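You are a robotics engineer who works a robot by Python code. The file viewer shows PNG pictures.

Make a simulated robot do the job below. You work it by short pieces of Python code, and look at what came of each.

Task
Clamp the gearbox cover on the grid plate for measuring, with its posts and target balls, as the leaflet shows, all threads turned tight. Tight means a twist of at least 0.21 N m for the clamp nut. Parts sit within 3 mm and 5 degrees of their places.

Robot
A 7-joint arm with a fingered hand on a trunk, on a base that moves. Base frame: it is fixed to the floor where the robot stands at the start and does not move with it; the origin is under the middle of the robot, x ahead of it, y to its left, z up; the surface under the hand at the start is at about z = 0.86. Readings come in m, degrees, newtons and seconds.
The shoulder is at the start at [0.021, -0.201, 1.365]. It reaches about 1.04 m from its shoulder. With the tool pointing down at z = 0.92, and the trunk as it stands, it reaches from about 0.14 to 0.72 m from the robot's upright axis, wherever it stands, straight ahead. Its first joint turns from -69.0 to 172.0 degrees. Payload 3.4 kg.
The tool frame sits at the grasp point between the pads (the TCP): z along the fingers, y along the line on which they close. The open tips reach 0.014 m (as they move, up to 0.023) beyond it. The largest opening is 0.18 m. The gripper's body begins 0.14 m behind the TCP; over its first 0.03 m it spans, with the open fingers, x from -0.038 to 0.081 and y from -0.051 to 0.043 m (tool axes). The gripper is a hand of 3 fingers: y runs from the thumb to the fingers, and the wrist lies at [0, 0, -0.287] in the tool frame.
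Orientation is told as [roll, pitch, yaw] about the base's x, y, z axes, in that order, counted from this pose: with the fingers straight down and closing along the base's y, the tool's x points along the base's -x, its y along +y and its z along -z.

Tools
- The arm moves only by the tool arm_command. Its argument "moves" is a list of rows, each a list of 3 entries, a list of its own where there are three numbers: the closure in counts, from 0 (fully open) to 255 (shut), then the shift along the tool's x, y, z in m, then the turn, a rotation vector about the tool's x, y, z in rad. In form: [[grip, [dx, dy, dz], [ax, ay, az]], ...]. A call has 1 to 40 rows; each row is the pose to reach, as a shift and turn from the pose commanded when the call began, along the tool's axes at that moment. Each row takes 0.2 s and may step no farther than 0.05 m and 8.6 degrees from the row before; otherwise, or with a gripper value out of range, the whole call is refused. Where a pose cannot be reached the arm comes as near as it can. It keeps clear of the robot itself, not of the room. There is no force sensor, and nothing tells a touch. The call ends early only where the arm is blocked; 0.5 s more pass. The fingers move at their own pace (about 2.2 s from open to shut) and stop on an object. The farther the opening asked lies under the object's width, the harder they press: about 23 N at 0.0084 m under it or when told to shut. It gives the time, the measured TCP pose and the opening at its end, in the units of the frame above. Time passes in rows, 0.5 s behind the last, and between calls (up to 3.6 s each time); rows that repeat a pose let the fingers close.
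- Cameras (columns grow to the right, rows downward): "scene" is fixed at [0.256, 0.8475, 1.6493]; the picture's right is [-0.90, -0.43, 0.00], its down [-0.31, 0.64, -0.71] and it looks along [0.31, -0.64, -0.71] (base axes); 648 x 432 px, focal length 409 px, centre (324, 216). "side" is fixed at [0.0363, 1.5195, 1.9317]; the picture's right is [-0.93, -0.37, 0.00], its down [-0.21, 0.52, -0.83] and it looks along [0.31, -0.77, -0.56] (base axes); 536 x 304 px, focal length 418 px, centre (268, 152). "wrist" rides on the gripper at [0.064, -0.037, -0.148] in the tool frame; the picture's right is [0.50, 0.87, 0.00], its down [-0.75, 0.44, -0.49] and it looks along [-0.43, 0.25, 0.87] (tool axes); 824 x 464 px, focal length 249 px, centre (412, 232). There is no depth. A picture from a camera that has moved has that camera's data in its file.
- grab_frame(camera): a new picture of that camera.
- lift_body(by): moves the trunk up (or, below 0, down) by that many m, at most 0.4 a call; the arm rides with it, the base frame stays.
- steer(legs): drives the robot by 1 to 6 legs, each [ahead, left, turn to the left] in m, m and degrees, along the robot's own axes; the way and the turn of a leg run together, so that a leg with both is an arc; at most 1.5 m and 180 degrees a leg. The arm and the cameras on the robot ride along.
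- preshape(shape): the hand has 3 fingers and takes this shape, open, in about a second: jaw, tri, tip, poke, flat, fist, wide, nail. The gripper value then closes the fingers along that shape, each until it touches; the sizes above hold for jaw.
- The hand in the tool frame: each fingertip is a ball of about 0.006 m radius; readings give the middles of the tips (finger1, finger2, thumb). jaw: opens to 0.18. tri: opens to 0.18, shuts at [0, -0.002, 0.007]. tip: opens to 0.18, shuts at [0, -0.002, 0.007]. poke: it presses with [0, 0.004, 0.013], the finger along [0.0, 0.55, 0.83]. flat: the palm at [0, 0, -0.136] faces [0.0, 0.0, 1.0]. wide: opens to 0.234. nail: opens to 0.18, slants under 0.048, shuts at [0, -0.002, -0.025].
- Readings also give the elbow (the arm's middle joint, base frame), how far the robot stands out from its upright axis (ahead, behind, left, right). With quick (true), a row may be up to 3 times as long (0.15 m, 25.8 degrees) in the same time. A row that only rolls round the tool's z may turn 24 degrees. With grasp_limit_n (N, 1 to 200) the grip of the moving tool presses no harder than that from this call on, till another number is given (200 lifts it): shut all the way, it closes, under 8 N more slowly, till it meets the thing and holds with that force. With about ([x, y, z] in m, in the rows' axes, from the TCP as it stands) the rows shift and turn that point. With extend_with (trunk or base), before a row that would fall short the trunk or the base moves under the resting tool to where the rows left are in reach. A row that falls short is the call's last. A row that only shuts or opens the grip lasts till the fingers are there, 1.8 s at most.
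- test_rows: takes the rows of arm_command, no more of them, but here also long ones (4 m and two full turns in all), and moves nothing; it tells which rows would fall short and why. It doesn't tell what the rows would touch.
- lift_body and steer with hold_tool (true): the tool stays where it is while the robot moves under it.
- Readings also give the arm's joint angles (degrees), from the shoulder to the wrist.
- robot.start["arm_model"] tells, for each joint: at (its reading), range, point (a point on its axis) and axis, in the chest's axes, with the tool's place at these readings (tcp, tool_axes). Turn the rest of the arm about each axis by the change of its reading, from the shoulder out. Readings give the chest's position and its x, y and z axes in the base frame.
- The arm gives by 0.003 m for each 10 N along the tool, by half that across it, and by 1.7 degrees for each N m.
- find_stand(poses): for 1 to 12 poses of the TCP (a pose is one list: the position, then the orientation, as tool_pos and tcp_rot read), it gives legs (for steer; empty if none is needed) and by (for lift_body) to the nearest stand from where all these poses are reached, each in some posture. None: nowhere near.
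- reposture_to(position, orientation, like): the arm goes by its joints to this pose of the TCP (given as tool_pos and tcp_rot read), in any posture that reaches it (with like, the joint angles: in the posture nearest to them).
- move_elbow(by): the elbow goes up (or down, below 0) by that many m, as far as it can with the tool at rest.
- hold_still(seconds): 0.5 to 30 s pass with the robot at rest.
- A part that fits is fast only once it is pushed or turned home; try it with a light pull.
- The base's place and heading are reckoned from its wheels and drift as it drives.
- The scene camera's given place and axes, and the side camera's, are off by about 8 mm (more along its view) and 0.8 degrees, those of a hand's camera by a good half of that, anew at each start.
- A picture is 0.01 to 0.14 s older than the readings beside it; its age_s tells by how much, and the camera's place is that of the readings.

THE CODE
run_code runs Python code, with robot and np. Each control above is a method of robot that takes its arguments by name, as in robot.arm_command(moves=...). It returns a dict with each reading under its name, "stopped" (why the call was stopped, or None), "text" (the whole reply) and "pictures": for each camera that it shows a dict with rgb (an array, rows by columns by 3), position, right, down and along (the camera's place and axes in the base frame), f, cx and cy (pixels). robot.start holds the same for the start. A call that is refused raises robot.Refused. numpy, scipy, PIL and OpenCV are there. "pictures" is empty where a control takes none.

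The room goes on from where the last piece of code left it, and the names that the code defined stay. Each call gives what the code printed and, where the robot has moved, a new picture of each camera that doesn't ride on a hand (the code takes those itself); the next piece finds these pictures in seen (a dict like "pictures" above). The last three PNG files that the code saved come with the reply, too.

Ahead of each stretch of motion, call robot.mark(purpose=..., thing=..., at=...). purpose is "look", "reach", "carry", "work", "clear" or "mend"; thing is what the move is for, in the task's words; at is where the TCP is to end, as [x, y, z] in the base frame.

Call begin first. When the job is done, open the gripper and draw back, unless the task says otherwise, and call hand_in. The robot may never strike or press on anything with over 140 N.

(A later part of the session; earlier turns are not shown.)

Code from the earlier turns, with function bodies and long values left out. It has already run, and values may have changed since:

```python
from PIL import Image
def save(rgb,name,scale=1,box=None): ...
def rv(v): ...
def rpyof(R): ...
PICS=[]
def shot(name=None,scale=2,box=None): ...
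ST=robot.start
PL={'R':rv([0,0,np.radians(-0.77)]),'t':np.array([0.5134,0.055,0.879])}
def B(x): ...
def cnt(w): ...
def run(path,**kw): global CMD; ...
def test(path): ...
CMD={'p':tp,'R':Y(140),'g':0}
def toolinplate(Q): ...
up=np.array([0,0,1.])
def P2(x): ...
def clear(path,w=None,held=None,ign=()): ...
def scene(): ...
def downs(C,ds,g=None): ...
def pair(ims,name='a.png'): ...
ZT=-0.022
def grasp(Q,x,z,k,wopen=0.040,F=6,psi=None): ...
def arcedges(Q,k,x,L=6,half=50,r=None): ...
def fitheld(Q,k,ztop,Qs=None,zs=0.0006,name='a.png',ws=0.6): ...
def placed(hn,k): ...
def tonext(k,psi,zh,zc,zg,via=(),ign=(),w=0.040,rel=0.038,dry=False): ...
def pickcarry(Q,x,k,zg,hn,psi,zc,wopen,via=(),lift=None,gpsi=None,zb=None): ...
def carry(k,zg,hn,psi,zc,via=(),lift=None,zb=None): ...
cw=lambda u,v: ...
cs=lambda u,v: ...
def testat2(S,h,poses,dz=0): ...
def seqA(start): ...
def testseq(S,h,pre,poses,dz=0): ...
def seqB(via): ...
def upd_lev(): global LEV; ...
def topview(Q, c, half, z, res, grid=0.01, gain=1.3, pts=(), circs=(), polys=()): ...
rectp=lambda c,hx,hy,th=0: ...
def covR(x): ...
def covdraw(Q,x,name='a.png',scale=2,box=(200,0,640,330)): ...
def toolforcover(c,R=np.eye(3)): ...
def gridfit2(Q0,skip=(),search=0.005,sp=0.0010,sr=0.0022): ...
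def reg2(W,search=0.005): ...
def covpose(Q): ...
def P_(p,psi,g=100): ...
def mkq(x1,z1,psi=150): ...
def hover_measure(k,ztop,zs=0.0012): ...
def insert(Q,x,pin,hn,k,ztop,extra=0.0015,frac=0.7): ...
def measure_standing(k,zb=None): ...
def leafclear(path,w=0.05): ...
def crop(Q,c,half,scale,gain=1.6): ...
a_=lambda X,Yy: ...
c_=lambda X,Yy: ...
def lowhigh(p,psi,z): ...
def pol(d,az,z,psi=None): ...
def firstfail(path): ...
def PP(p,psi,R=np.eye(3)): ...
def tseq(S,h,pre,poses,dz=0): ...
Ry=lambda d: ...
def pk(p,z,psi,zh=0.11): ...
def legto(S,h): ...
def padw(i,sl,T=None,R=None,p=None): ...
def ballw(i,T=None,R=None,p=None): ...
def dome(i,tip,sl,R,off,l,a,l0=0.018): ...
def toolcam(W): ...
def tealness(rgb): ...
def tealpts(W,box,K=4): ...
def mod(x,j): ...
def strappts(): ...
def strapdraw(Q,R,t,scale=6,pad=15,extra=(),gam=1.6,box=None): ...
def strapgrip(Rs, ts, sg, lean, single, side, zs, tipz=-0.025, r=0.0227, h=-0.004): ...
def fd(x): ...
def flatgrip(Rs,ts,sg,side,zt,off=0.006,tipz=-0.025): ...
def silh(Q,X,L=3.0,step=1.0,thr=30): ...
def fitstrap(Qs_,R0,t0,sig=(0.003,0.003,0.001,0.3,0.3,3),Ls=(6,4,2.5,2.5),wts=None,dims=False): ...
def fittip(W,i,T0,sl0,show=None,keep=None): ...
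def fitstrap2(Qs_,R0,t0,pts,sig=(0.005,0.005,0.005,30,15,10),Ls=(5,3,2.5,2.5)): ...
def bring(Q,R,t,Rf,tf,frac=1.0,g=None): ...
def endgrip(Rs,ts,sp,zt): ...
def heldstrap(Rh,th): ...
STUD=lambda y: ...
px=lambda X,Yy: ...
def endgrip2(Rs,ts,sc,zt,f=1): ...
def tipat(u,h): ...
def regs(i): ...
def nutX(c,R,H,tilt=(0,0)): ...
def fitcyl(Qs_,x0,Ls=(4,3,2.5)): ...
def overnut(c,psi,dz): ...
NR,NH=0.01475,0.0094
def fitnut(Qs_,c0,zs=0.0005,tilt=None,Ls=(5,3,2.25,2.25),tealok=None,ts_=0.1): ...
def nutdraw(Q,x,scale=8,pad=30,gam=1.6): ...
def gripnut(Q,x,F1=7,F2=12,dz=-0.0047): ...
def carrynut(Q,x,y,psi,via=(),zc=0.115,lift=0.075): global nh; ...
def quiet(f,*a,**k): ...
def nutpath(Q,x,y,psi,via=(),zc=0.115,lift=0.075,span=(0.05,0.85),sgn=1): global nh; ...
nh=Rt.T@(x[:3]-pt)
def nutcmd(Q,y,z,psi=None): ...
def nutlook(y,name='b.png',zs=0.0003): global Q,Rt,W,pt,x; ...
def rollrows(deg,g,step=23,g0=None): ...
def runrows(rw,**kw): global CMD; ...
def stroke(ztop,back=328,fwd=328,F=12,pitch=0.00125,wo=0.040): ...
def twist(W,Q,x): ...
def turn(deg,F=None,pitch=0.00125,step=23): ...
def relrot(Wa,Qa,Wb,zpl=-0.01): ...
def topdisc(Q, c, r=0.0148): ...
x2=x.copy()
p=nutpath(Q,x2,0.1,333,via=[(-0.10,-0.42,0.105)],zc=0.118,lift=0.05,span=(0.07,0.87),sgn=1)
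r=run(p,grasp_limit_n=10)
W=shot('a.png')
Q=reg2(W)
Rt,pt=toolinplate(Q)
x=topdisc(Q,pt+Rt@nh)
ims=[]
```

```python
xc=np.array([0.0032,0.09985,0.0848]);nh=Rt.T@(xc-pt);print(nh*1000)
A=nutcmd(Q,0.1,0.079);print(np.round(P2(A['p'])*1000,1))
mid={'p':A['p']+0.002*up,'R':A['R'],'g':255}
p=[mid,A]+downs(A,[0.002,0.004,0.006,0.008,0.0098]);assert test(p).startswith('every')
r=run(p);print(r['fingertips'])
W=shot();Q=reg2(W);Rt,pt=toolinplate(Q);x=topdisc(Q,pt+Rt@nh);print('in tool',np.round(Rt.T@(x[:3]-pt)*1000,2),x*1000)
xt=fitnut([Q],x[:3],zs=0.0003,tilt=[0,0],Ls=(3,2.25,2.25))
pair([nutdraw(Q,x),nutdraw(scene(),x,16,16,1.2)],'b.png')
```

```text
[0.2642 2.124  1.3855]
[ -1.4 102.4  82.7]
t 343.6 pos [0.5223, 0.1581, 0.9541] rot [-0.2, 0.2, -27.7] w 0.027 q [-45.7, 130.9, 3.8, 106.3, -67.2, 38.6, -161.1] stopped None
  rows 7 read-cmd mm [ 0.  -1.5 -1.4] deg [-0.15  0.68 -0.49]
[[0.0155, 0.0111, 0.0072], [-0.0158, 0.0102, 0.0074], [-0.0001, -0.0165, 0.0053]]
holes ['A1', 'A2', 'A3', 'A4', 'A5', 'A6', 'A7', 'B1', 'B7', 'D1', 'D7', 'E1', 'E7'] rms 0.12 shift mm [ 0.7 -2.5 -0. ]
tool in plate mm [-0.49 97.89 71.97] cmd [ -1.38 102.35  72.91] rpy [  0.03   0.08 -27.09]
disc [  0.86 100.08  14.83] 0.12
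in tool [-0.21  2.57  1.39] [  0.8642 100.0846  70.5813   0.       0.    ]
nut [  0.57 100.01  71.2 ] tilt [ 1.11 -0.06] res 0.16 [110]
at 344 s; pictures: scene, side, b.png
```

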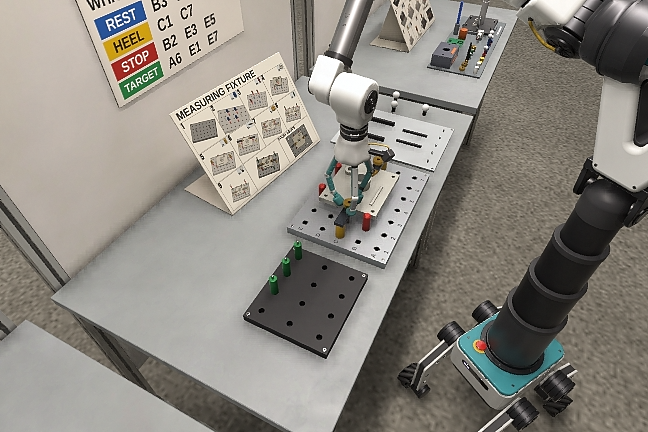

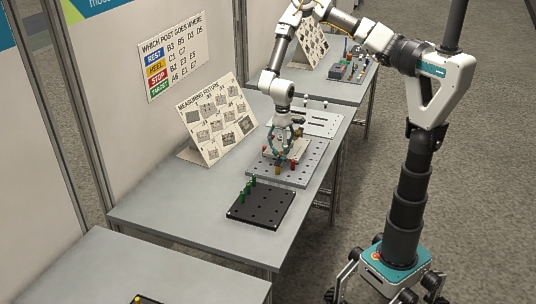

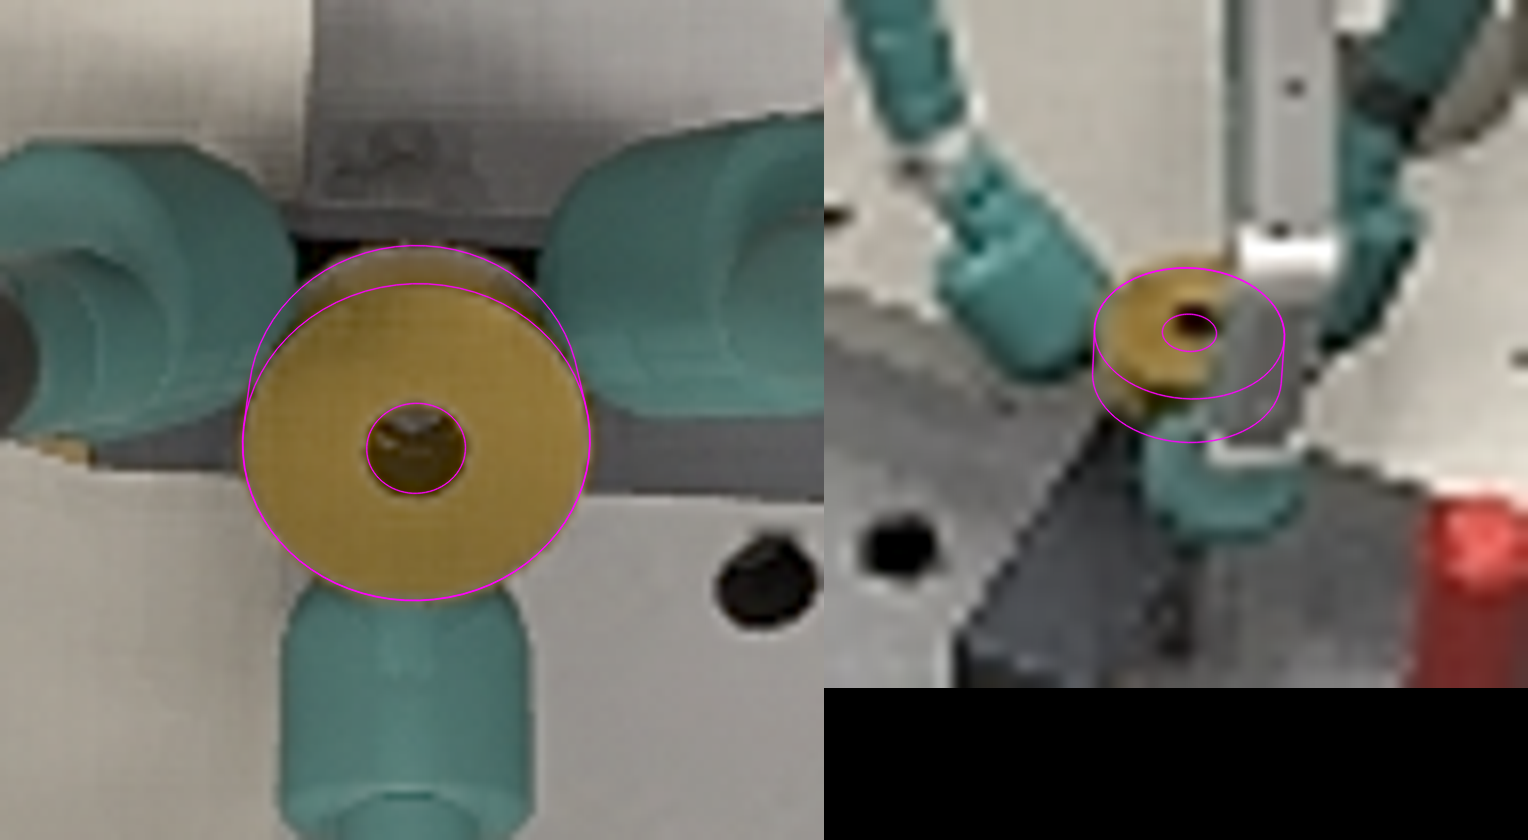

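```python
c=np.array([0,0.0018,0])
rw=[[255,[float(v) for v in (c-rv(np.array(a,float))@c+[0,0,0.0008*min(1,a[2]/0.5)+0.00125*a[2]/(2*np.pi)])],a] for g,d,a in rollrows(326,255)]
print(robot.test_rows(moves=rw)['text'][:300])
robot.mark(purpose='work',thing='clamp nut',at=[float(a) for a in CMD['p']])
try:
    r=runrows(rw);TOT=326
    W=shot();Q=reg2(W);Rt,pt=toolinplate(Q);x=topdisc(Q,pt+Rt@nh);print('in tool',np.round(Rt.T@(x[:3]-pt)*1000,2),x*1000,r['fingertips'])
    pair([nutdraw(Q,x),nutdraw(scene(),x,16,16,1.2)],'b.png')
except robot.Refused as e: print('refused',e)
```

```text
every row is in reach
fingertips at the last pose, as now bent (base frame): [[0.506, 0.167, 0.944], [0.538, 0.17, 0.944], [0.525, 0.141, 0.945]]
t 347.3 pos [0.5231, 0.1573, 0.9524] rot [0.2, -0.1, 6.7] w 0.0273 q [-45.1, 139.8, -5.4, 107.6, -54.0, 28.4, 155.9] stopped None
  rows 16 read-cmd mm [-0.2 -2.1 -1.1] deg [ 0.15  0.33 -0.09] [30.0, -340.0]
holes ['A1', 'A2', 'A3', 'D7', 'E1', 'E7'] rms 0.12 shift mm [ 0.8 -2.2 -0.1]
tool in plate mm [ 0.49 97.94 70.31] cmd [ -0.33 102.17  70.98] rpy [ 0.29 -0.12  7.26]
disc [  0.76 100.89  14.92] 0.11
in tool [-0.64  2.89  1.39] [  0.7588 100.8921  68.9328   0.       0.    ] [[0.0146, 0.0107, 0.0058], [-0.0158, 0.0102, 0.0074], [-0.0001, -0.0165, 0.0053]]
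at 347 s; pictures: scene, side, b.png
```

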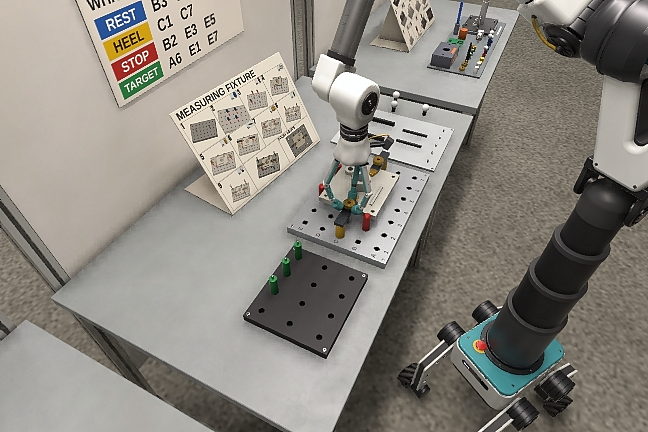

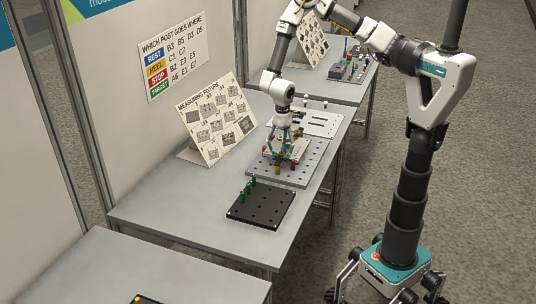

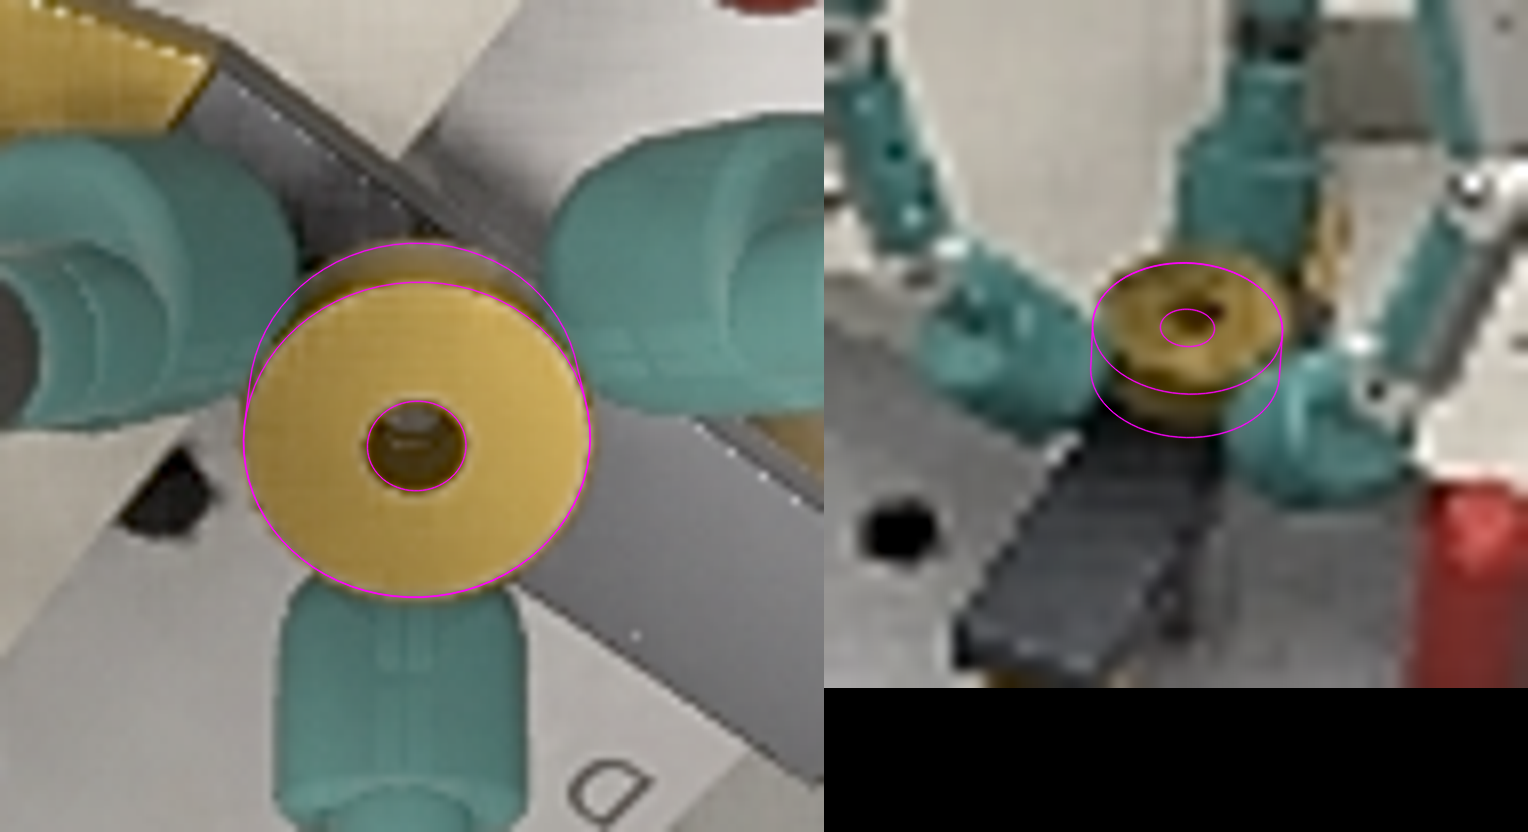

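```python
FREE=0.0021
def stroke2(ztop,dxy=(0,0),back=328,fwd=328,F=12,pitch=0.00125,wo=0.040):
    d=CMD['R'].T@PL['R']@np.array([dxy[0],dxy[1],ztop+0.0025+FREE-P2(CMD['p'])[2]]);d=[float(v) for v in d]
    go=cnt(wo);rw=[[go,d,[0,0,0]]]
    rw+=[[go,d,a] for g,_,a in rollrows(-back,go)]
    rw+=[[255,d,rw[-1][2]]]*2
    rw+=[[255,[d[0],d[1],d[2]+pitch*a[2]/(2*np.pi)],[0,0,a[2]-np.radians(back)]] for g,_,a in rollrows(fwd,255)] if fwd else []
    t=robot.test_rows(moves=rw)['text'].split('\n')[0];print(len(rw),np.round(np.array(d)*1000,1),t);assert t.startswith('every')
    return runrows(rw,grasp_limit_n=F)
def nl(y):
    global W,Q,Rt,pt,x
    W=shot();Q=reg2(W);Rt,pt=toolinplate(Q);x=topdisc(Q,[0,y,ZT]);T=np.array(ST['fingertips']);az=np.degrees(np.arctan2(T[:,1],T[:,0]))-[30,150,-90]
    print('in tool',np.round(Rt.T@(x[:3]-pt)*1000,2),'tips az',np.round(az,1),'r',np.round(np.hypot(T[:,0],T[:,1])*1000,1),'z',np.round(T[:,2]*1000,1),'yaw lag',round((rpyof(Rt)[2]-rpyof(PL['R'].T@CMD['R'])[2]+180)%360-180,2),'thumb',twist(W,Q,x))
    pair([nutdraw(Q,x),nutdraw(scene(),x,16,16,1.2)],'b.png')
r=stroke2(0.0703,(-0.0005,0.0019));TOT+=328;ZT=0.0692;nl(0.1)
```

```text
35 [ 0.2  1.9 -3.9] every row is in reach
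t 355.6 pos [0.5227, 0.1581, 0.9535] rot [-0.1, 0.2, 6.5] w 0.0243 q [-44.7, 139.2, -4.5, 107.5, -55.1, 30.0, 157.1] stopped None
  rows 35 read-cmd mm [-0.2 -3.2 -2.8] deg [-0.19  0.6  -0.29] [30.0, -340.0]
holes ['A1', 'A2', 'A3', 'D7', 'E1', 'E7'] rms 0.11 shift mm [ 1.  -2.9  0.3]
tool in plate mm [ 0.16 98.26 71.19] cmd [ -0.82 104.07  73.76] rpy [-0.01  0.15  7.02]
disc [  0.27 100.47  14.72] 0.08
in tool [-0.39  2.18  1.99] tips az [1.4 1.4 0.7] r [18.4 19.2 17.2] z [6.8 7.2 6.9] yaw lag -0.24 thumb -2.37
at 356 s; pictures: scene, side, b.png
```

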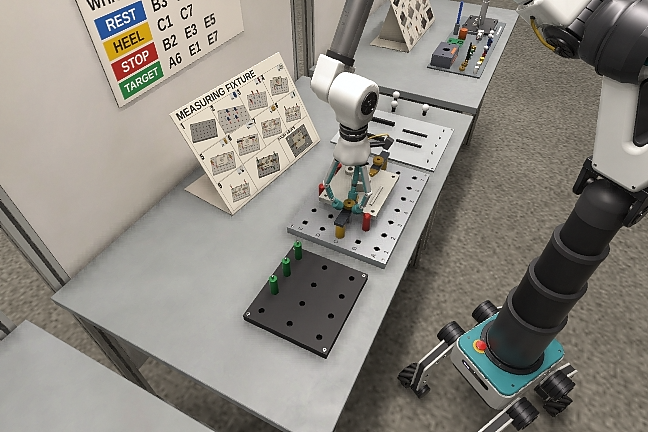

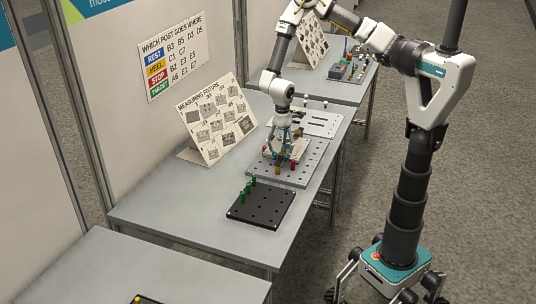

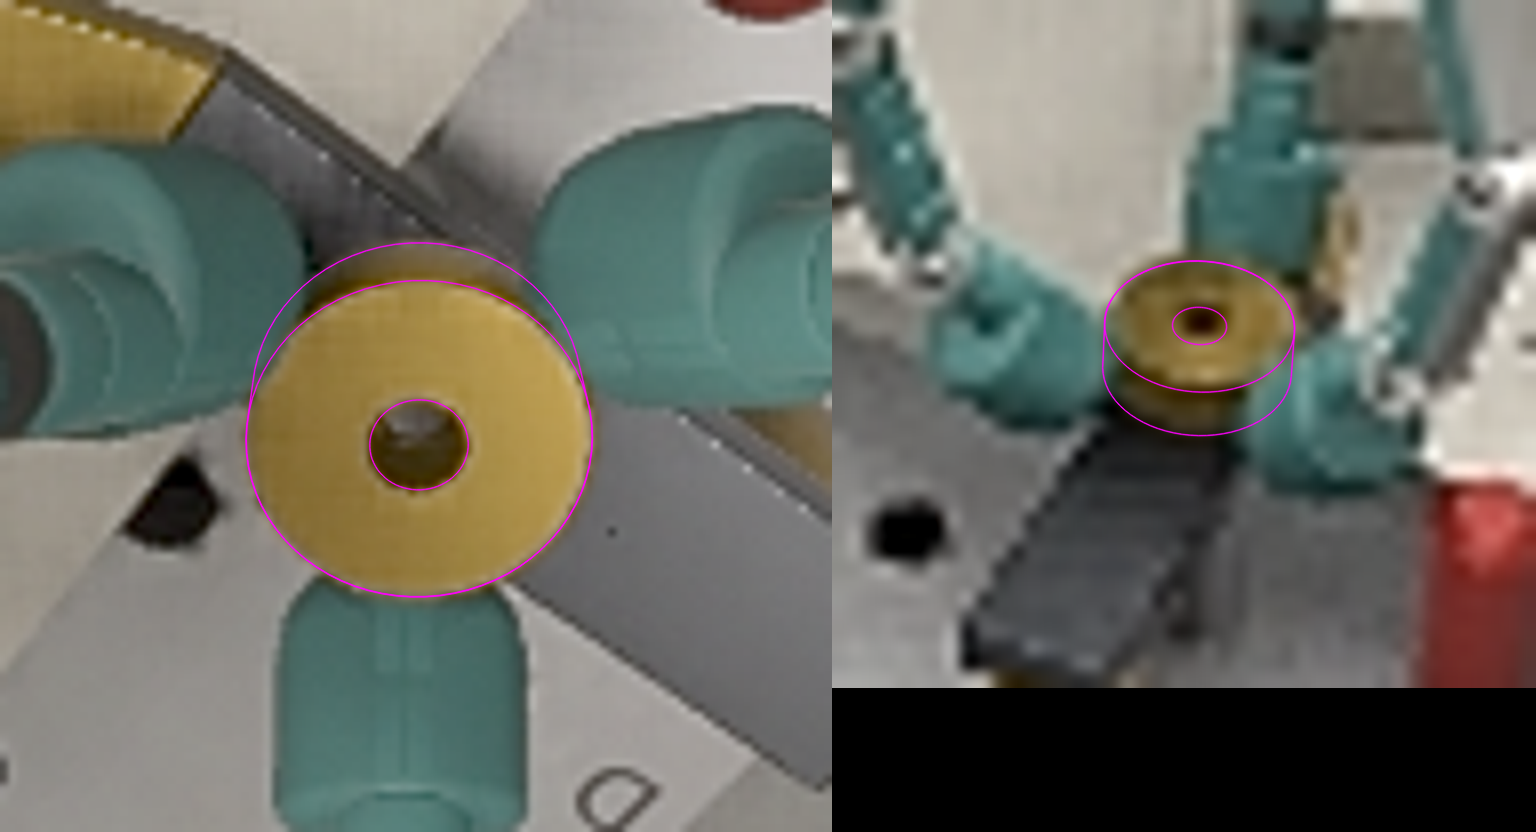

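```python
r=stroke2(ZT,(0,-0.0003));TOT+=328;ZT-=0.00114;nl(0.1);print(TOT,ZT)
```

```text
35 [ 0.  -0.3 -0. ] every row is in reach
t 365.2 pos [0.5219, 0.1592, 0.9536] rot [-0.1, 0.3, 6.3] w 0.0262 q [-45.1, 139.1, -4.5, 107.3, -54.8, 29.9, 156.9] stopped None
  rows 35 read-cmd mm [-1.  -1.8 -1.6] deg [-0.2   0.7  -0.49] [30.0, -340.0]
holes ['A1', 'A2', 'A3', 'D7', 'E1', 'E7'] rms 0.11 shift mm [ 1.7 -2.8 -0.2]
tool in plate mm [-0.06 98.7  70.26] cmd [ -0.81 103.78  72.66] rpy [0.06 0.3  6.83]
disc [  0.27 100.45  14.69] 0.11
in tool [-0.55  1.7   2.2 ] tips az [ 0.4  1.4 -1.3] r [17.4 19.2 17. ] z [6.3 7.2 6.9] yaw lag -0.43 thumb -1.89
982 0.06806
at 365 s; pictures: scene, side, b.png
```

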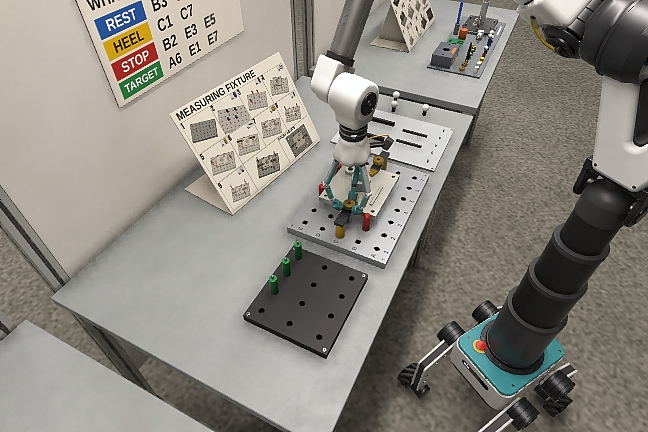

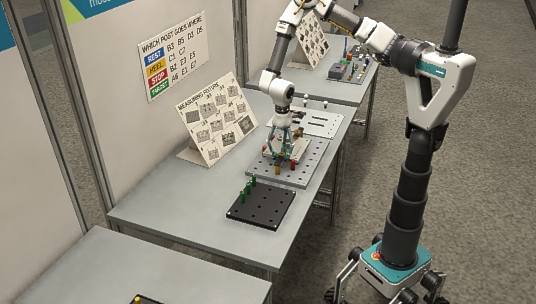

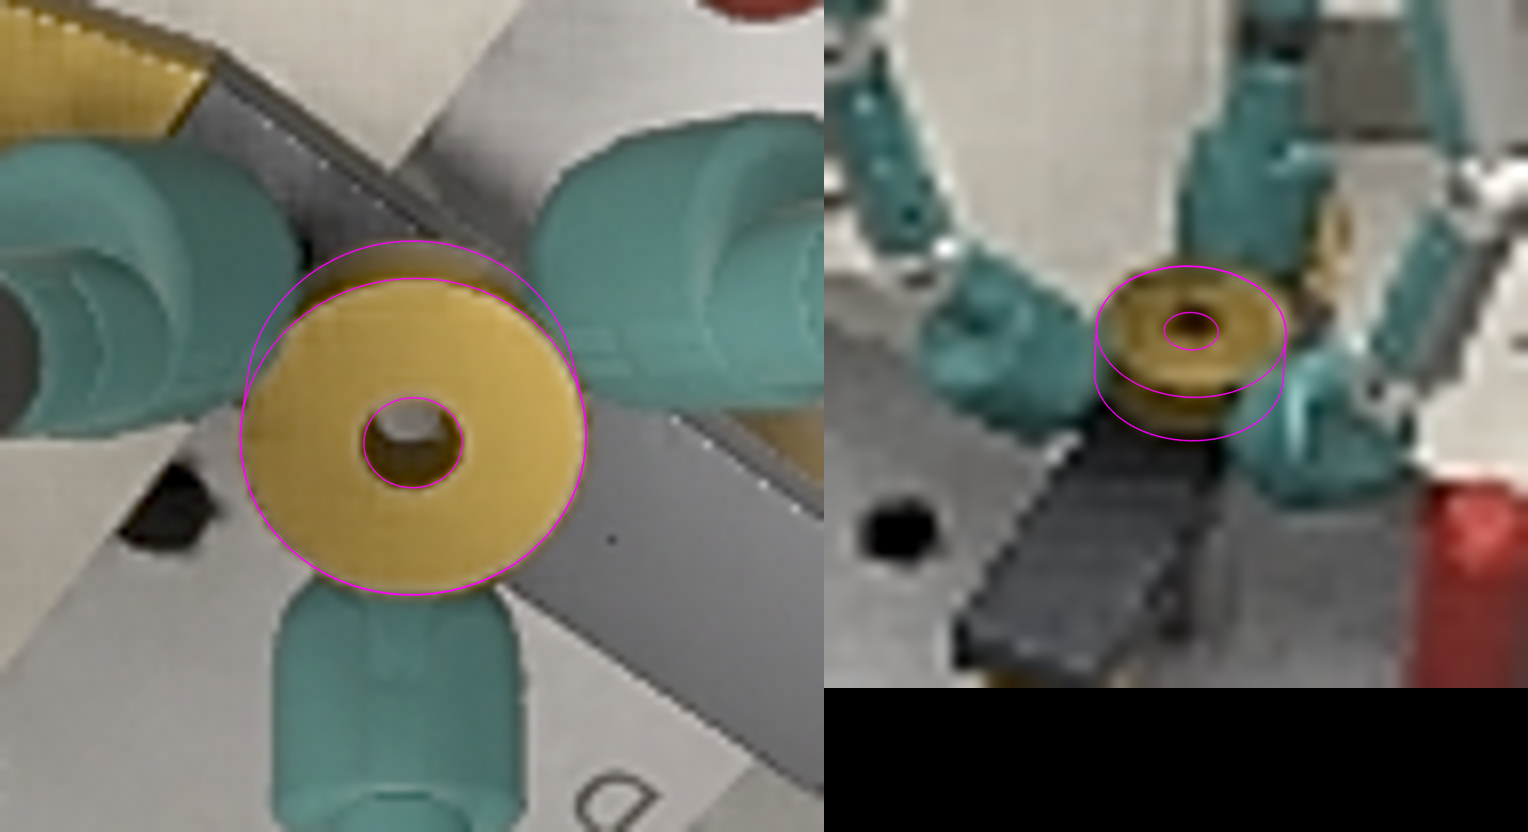

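```python
r=stroke2(ZT,(0,0),fwd=260,F=13);TOT+=260;ZT-=0.00125*260/360;nl(0.1);print(TOT,ZT)
```

```text
32 [0. 0. 0.] every row is in reach
t 373.7 pos [0.5239, 0.1591, 0.9516] rot [0.2, 0.1, 74.4] w 0.0232 q [-45.5, 136.5, -1.7, 106.7, -59.6, 32.5, 92.4] stopped None
  rows 32 read-cmd mm [ 1.  -1.9 -2.7] deg [-0.11  0.63 -0.39] [100.0, -270.0]
holes ['A1', 'B1'] rms 0.06 shift mm [ 1.3 -1.2 -0.4]
tool in plate mm [  1.3  100.43  68.42] cmd [ -0.81 103.78  71.76] rpy [ 0.15  0.12 74.85]
disc [  0.34 101.01  15.2 ] 0.27
in tool [-0.31  1.08  1.27] tips az [-0.3  1.4  0.3] r [18.5 19.2 16.7] z [7.2 7.2 6.7] yaw lag -0.41 thumb -1.06
1242 0.06715722222222222
at 374 s; pictures: scene, side, b.png
```

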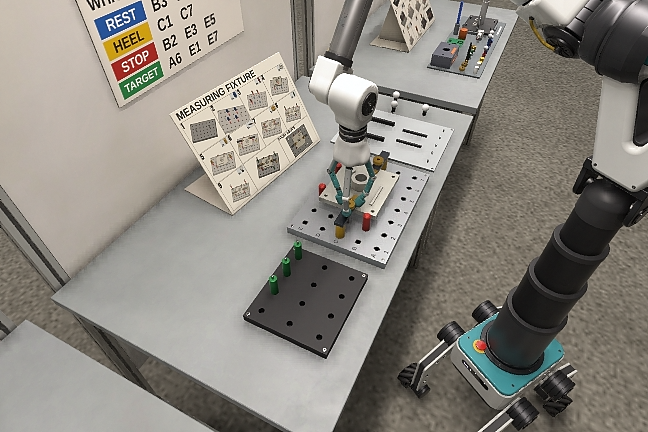

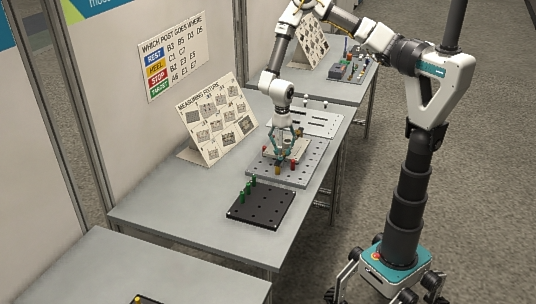

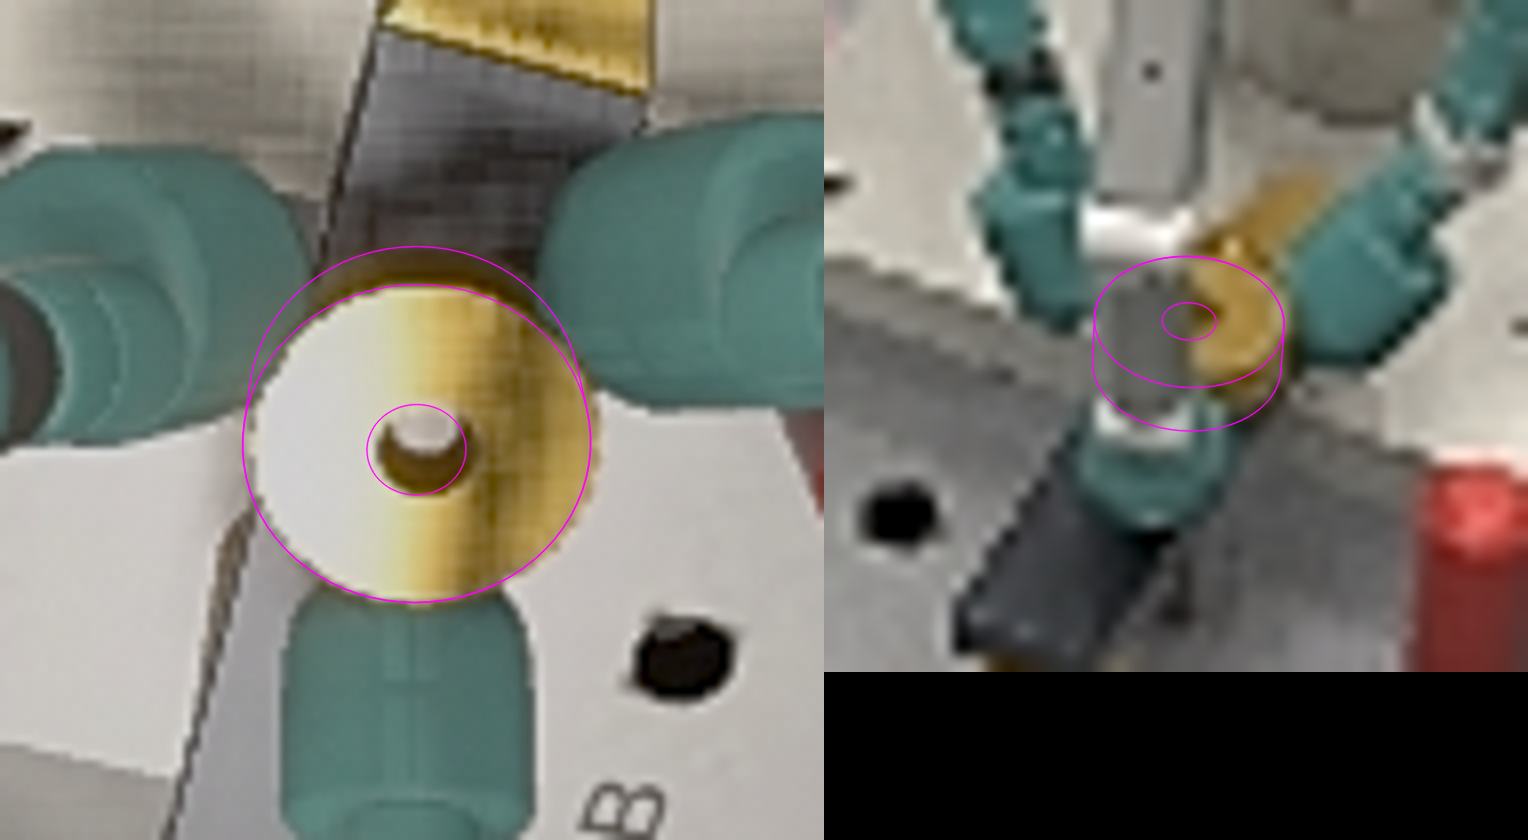

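```python
r=turn(78);TOT+=78;ZT-=0.00125*78/360;nl(0.1);print(TOT,ZT)
```

```text
t 375.3 pos [0.5232, 0.1581, 0.9497] rot [-0.1, -0.1, -3.6] w 0.024 q [-45.2, 140.9, -6.2, 107.8, -52.4, 27.7, 165.4] stopped None
  rows 5 read-cmd mm [ 0.3 -2.9 -4.3] deg [-0.17  0.32 -0.39] [20.0, -350.0]
holes ['A1', 'A2', 'A3', 'B1', 'E2', 'E7'] rms 0.11 shift mm [ 1.  -2.9  0.2]
tool in plate mm [ 0.44 97.93 68.67] cmd [ -0.8  103.78  71.49] rpy [ 0.01 -0.01 -3.17]
disc [  0.47 100.34  14.74] 0.07
in tool [0.11 2.4  1.79] tips az [-0.3 -3.6 -0.7] r [18.5 18.6 16.6] z [7.2 6.7 6.3] yaw lag -0.43 thumb -1.92
1320 0.06688638888888888
at 375 s; pictures: scene, side, b.png
```

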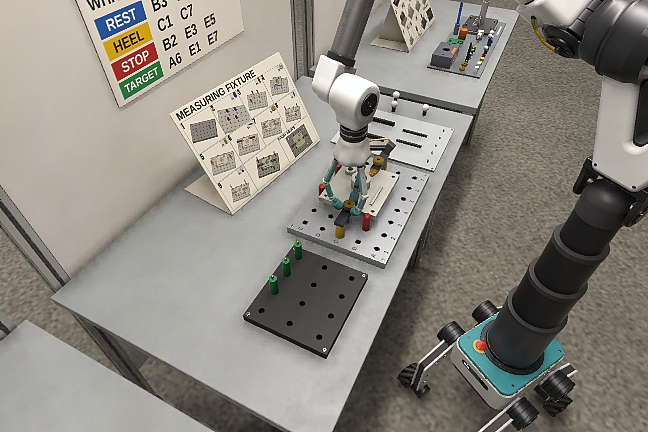

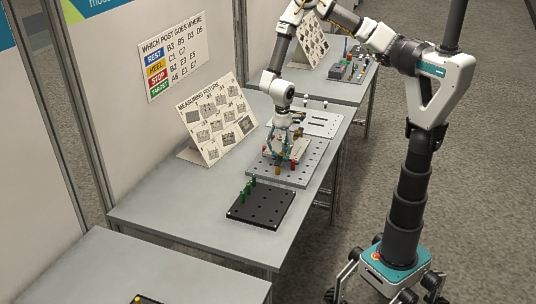

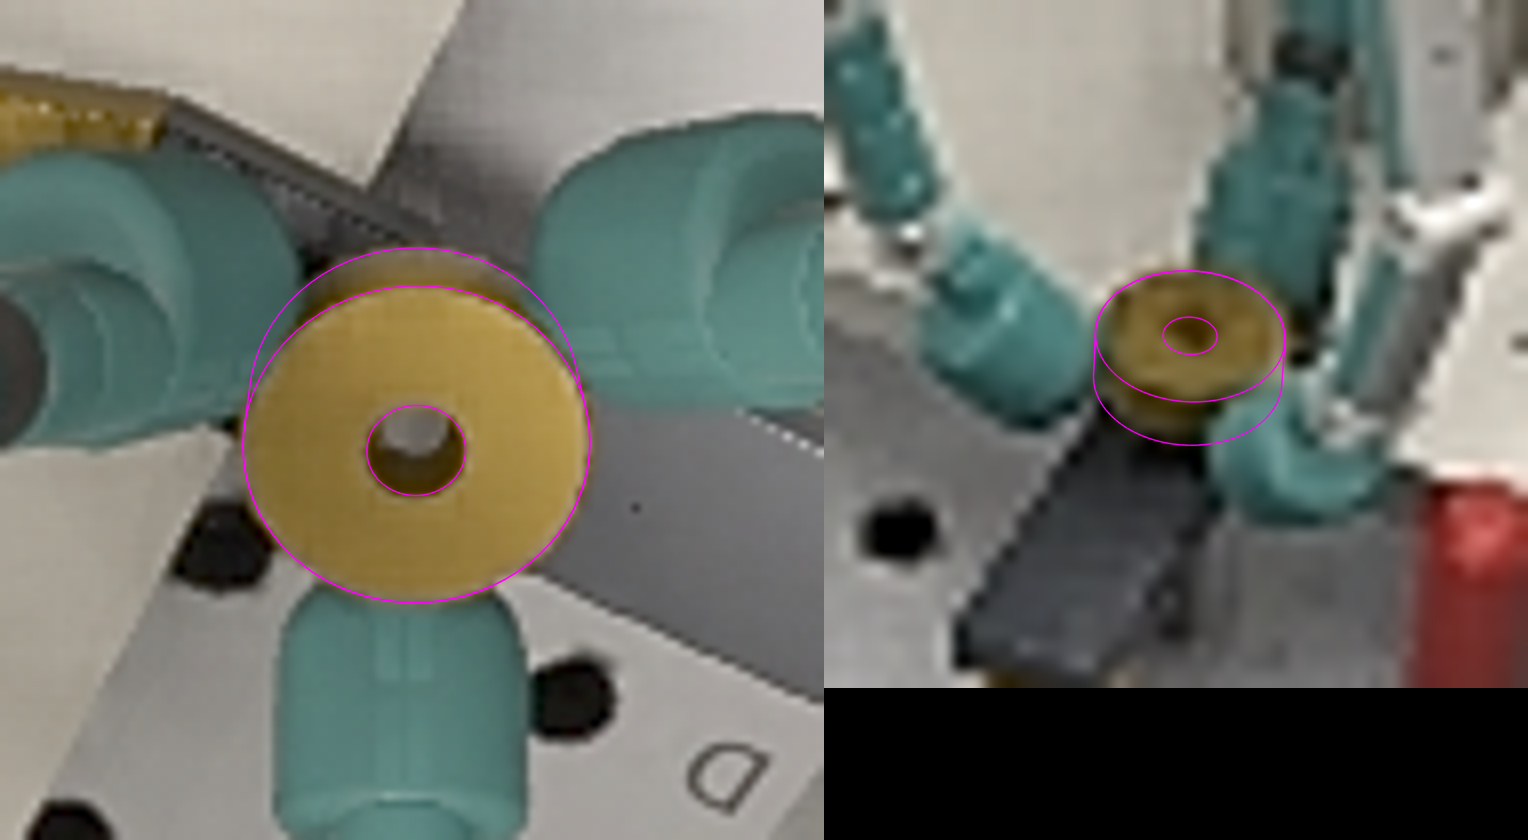

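```python
r=stroke2(ZT,(-0.0003,0),back=310,fwd=110,F=15);TOT+=110;ZT-=0.00125*110/360;nl(0.1);print(TOT,ZT)
```

```text
24 [ 0.3 -0.  -0. ] every row is in reach
t 382.7 pos [0.5216, 0.1602, 0.9509] rot [-0.3, -0.3, -163.6] w 0.026 q [-51.2, 120.2, 17.7, 105.3, -78.7, 50.0, -20.1] stopped None
  rows 24 read-cmd mm [-1.  -0.8 -2.7] deg [ 0.14  0.78 -0.39] [220.0, -150.0]
holes ['A2', 'B1', 'B7', 'D1', 'E1', 'E2'] rms 0.21 shift mm [ 0.2 -2.9  0. ]
tool in plate mm [ -1.54 100.05  68.74] cmd [ -1.1  103.78  71.1 ] rpy [  -0.55   -0.24 -163.13]
disc [-0.17 99.08 14.75] 0.07
in tool [1.04 1.35 2.22] tips az [-4.1 -2.8  0.9] r [19.9 18.4 18.8] z [7.4 6.9 7.4] yaw lag -0.38 thumb -0.39
1430 0.06650444444444444
at 383 s; pictures: scene, side, b.png
```

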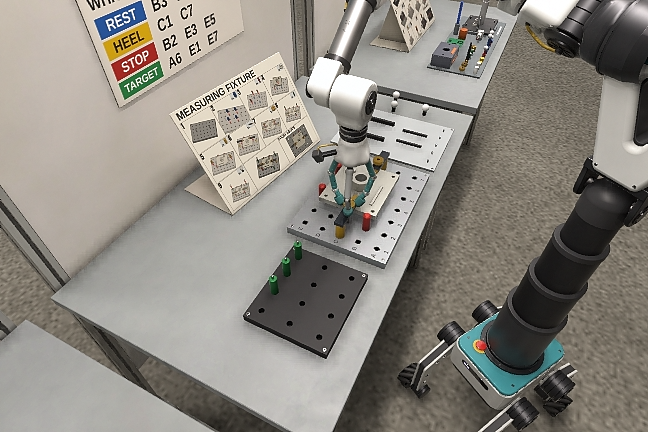

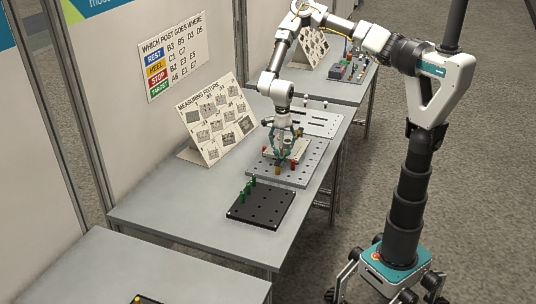

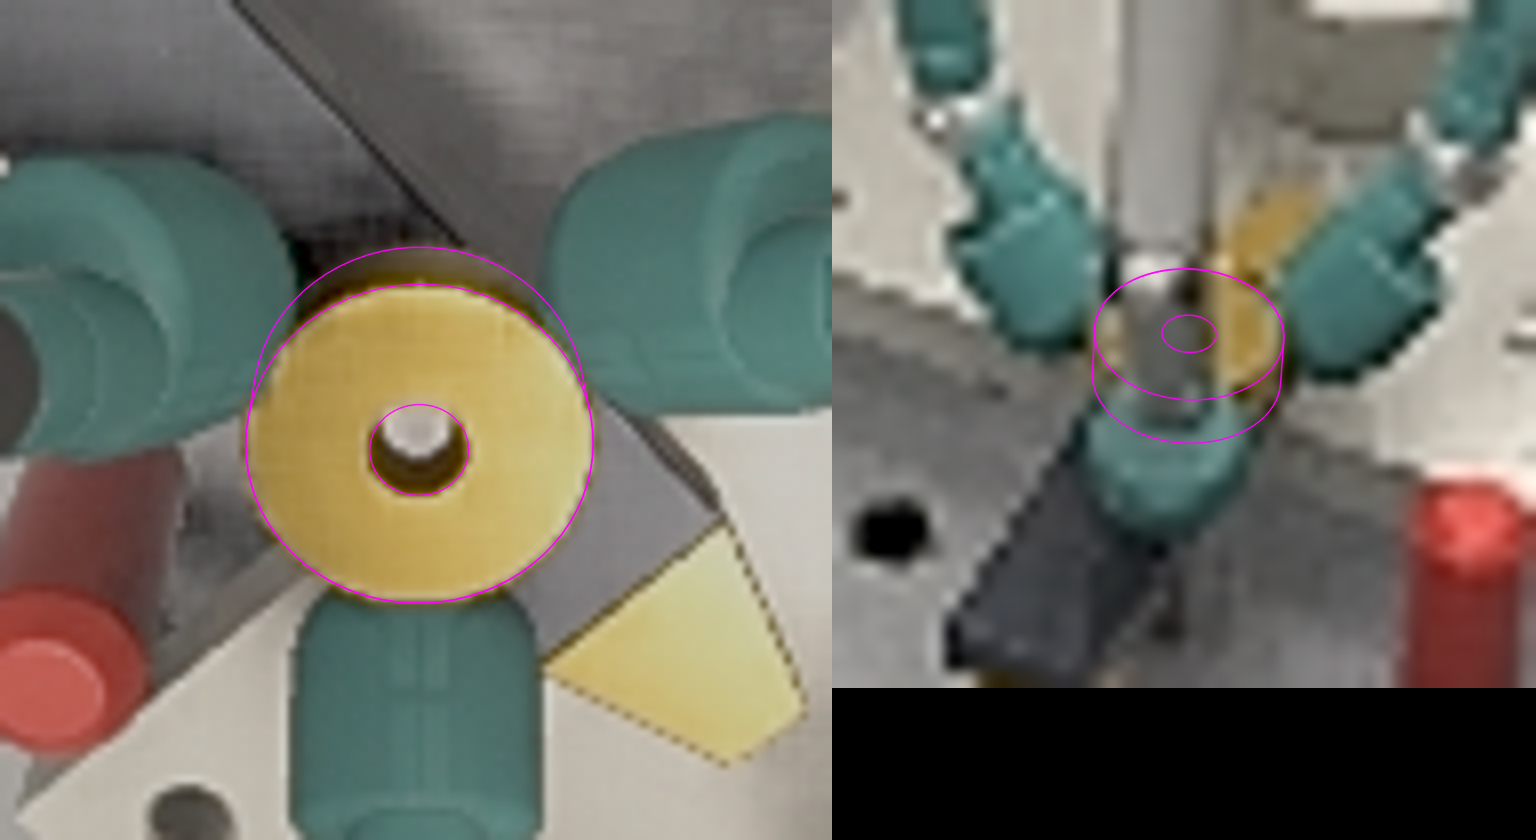

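```python
r=turn(50,step=18);TOT+=50;ZT-=0.00125*50/360;nl(0.1);print(TOT,ZT)
```

```text
t 384.0 pos [0.5219, 0.1599, 0.9511] rot [0.0, -0.4, 146.3] w 0.0256 q [-49.2, 122.9, 13.7, 105.5, -75.8, 47.1, 28.9] stopped None
  rows 4 read-cmd mm [-0.7 -1.1 -2.4] deg [ 0.16  0.74 -0.49] [170.0, -200.0]
holes ['A1', 'A7', 'B1', 'B7', 'D1', 'D7', 'E1', 'E2'] rms 0.11 shift mm [ 0.8 -1.  -0.4]
tool in plate mm [ -0.88 101.47  68.8 ] cmd [ -1.1  103.78  70.93] rpy [  0.24  -0.44 146.8 ]
disc [ -0.46 100.02  14.7 ] 0.12
in tool [1.16 0.98 2.46] tips az [-4.1 -6.2  0.9] r [19.9 17.1 18.8] z [7.4 6.  7.4] yaw lag -0.46 thumb -0.01
1480 0.06633083333333332
at 384 s; pictures: scene, side, b.png
```

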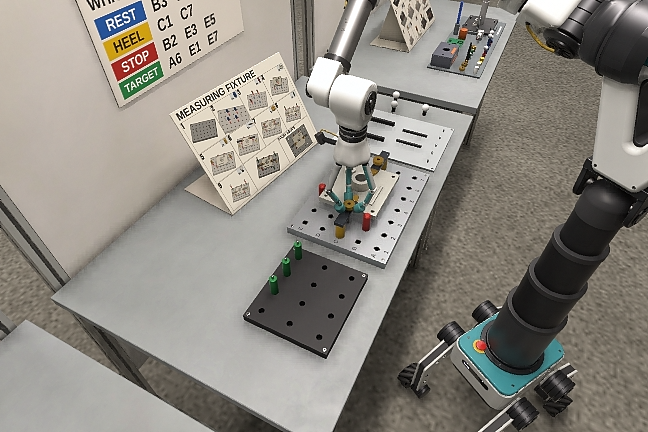

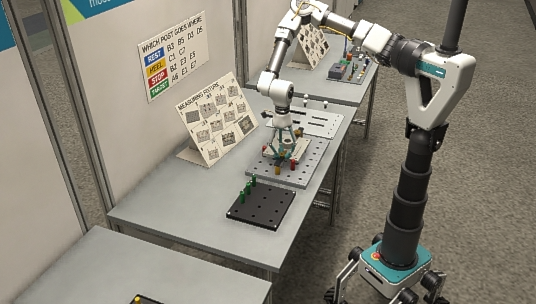

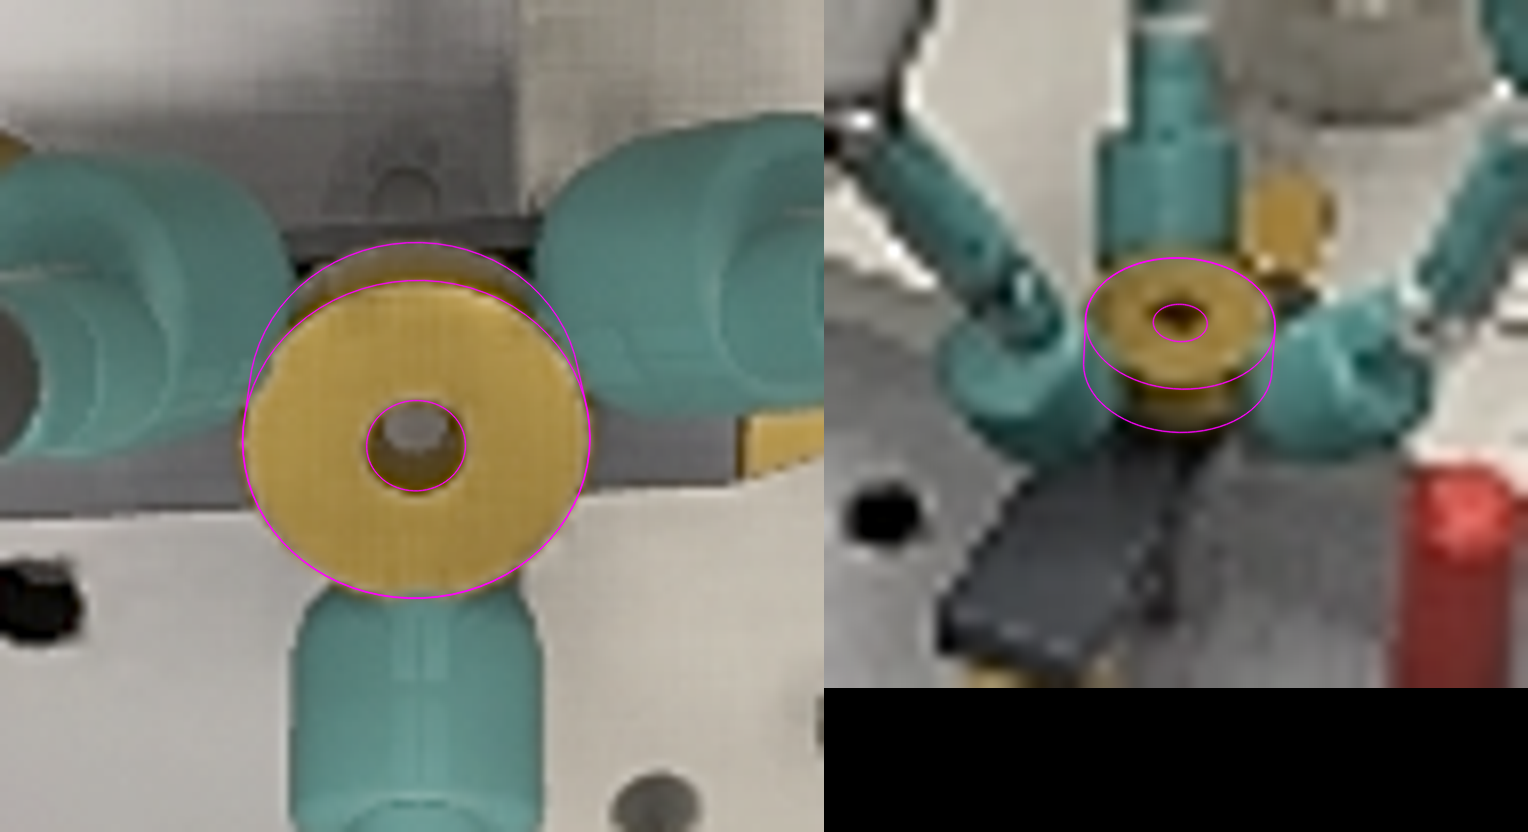

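```python
r=turn(40,step=16);TOT+=40;ZT-=0.00125*40/360;nl(0.1);print(TOT,ZT)
```

```text
t 385.5 pos [0.5226, 0.1586, 0.9511] rot [0.1, 0.0, 106.6] w 0.0262 q [-48.3, 126.0, 10.1, 105.6, -73.3, 43.7, 67.9] stopped None
  rows 4 read-cmd mm [ 0.  -2.4 -2.2] deg [-0.09  0.51 -0.19] [130.0, -240.0]
holes ['A1', 'A7', 'D1', 'E1'] rms 0.05 shift mm [ 1.  -0.7  0.2]
tool in plate mm [  0.48 100.4   68.51] cmd [ -1.1  103.78  70.79] rpy [  0.19  -0.   107.09]
disc [ -0.34 100.58  14.74] 0.07
in tool [-0.41  0.72  2.32] tips az [-13.7 -14.1   1.3] r [17.5 18.  17.7] z [7.7 7.8 5.7] yaw lag -0.17 thumb 4.5
1520 0.06619194444444444
at 385 s; pictures: scene, side, b.png
```

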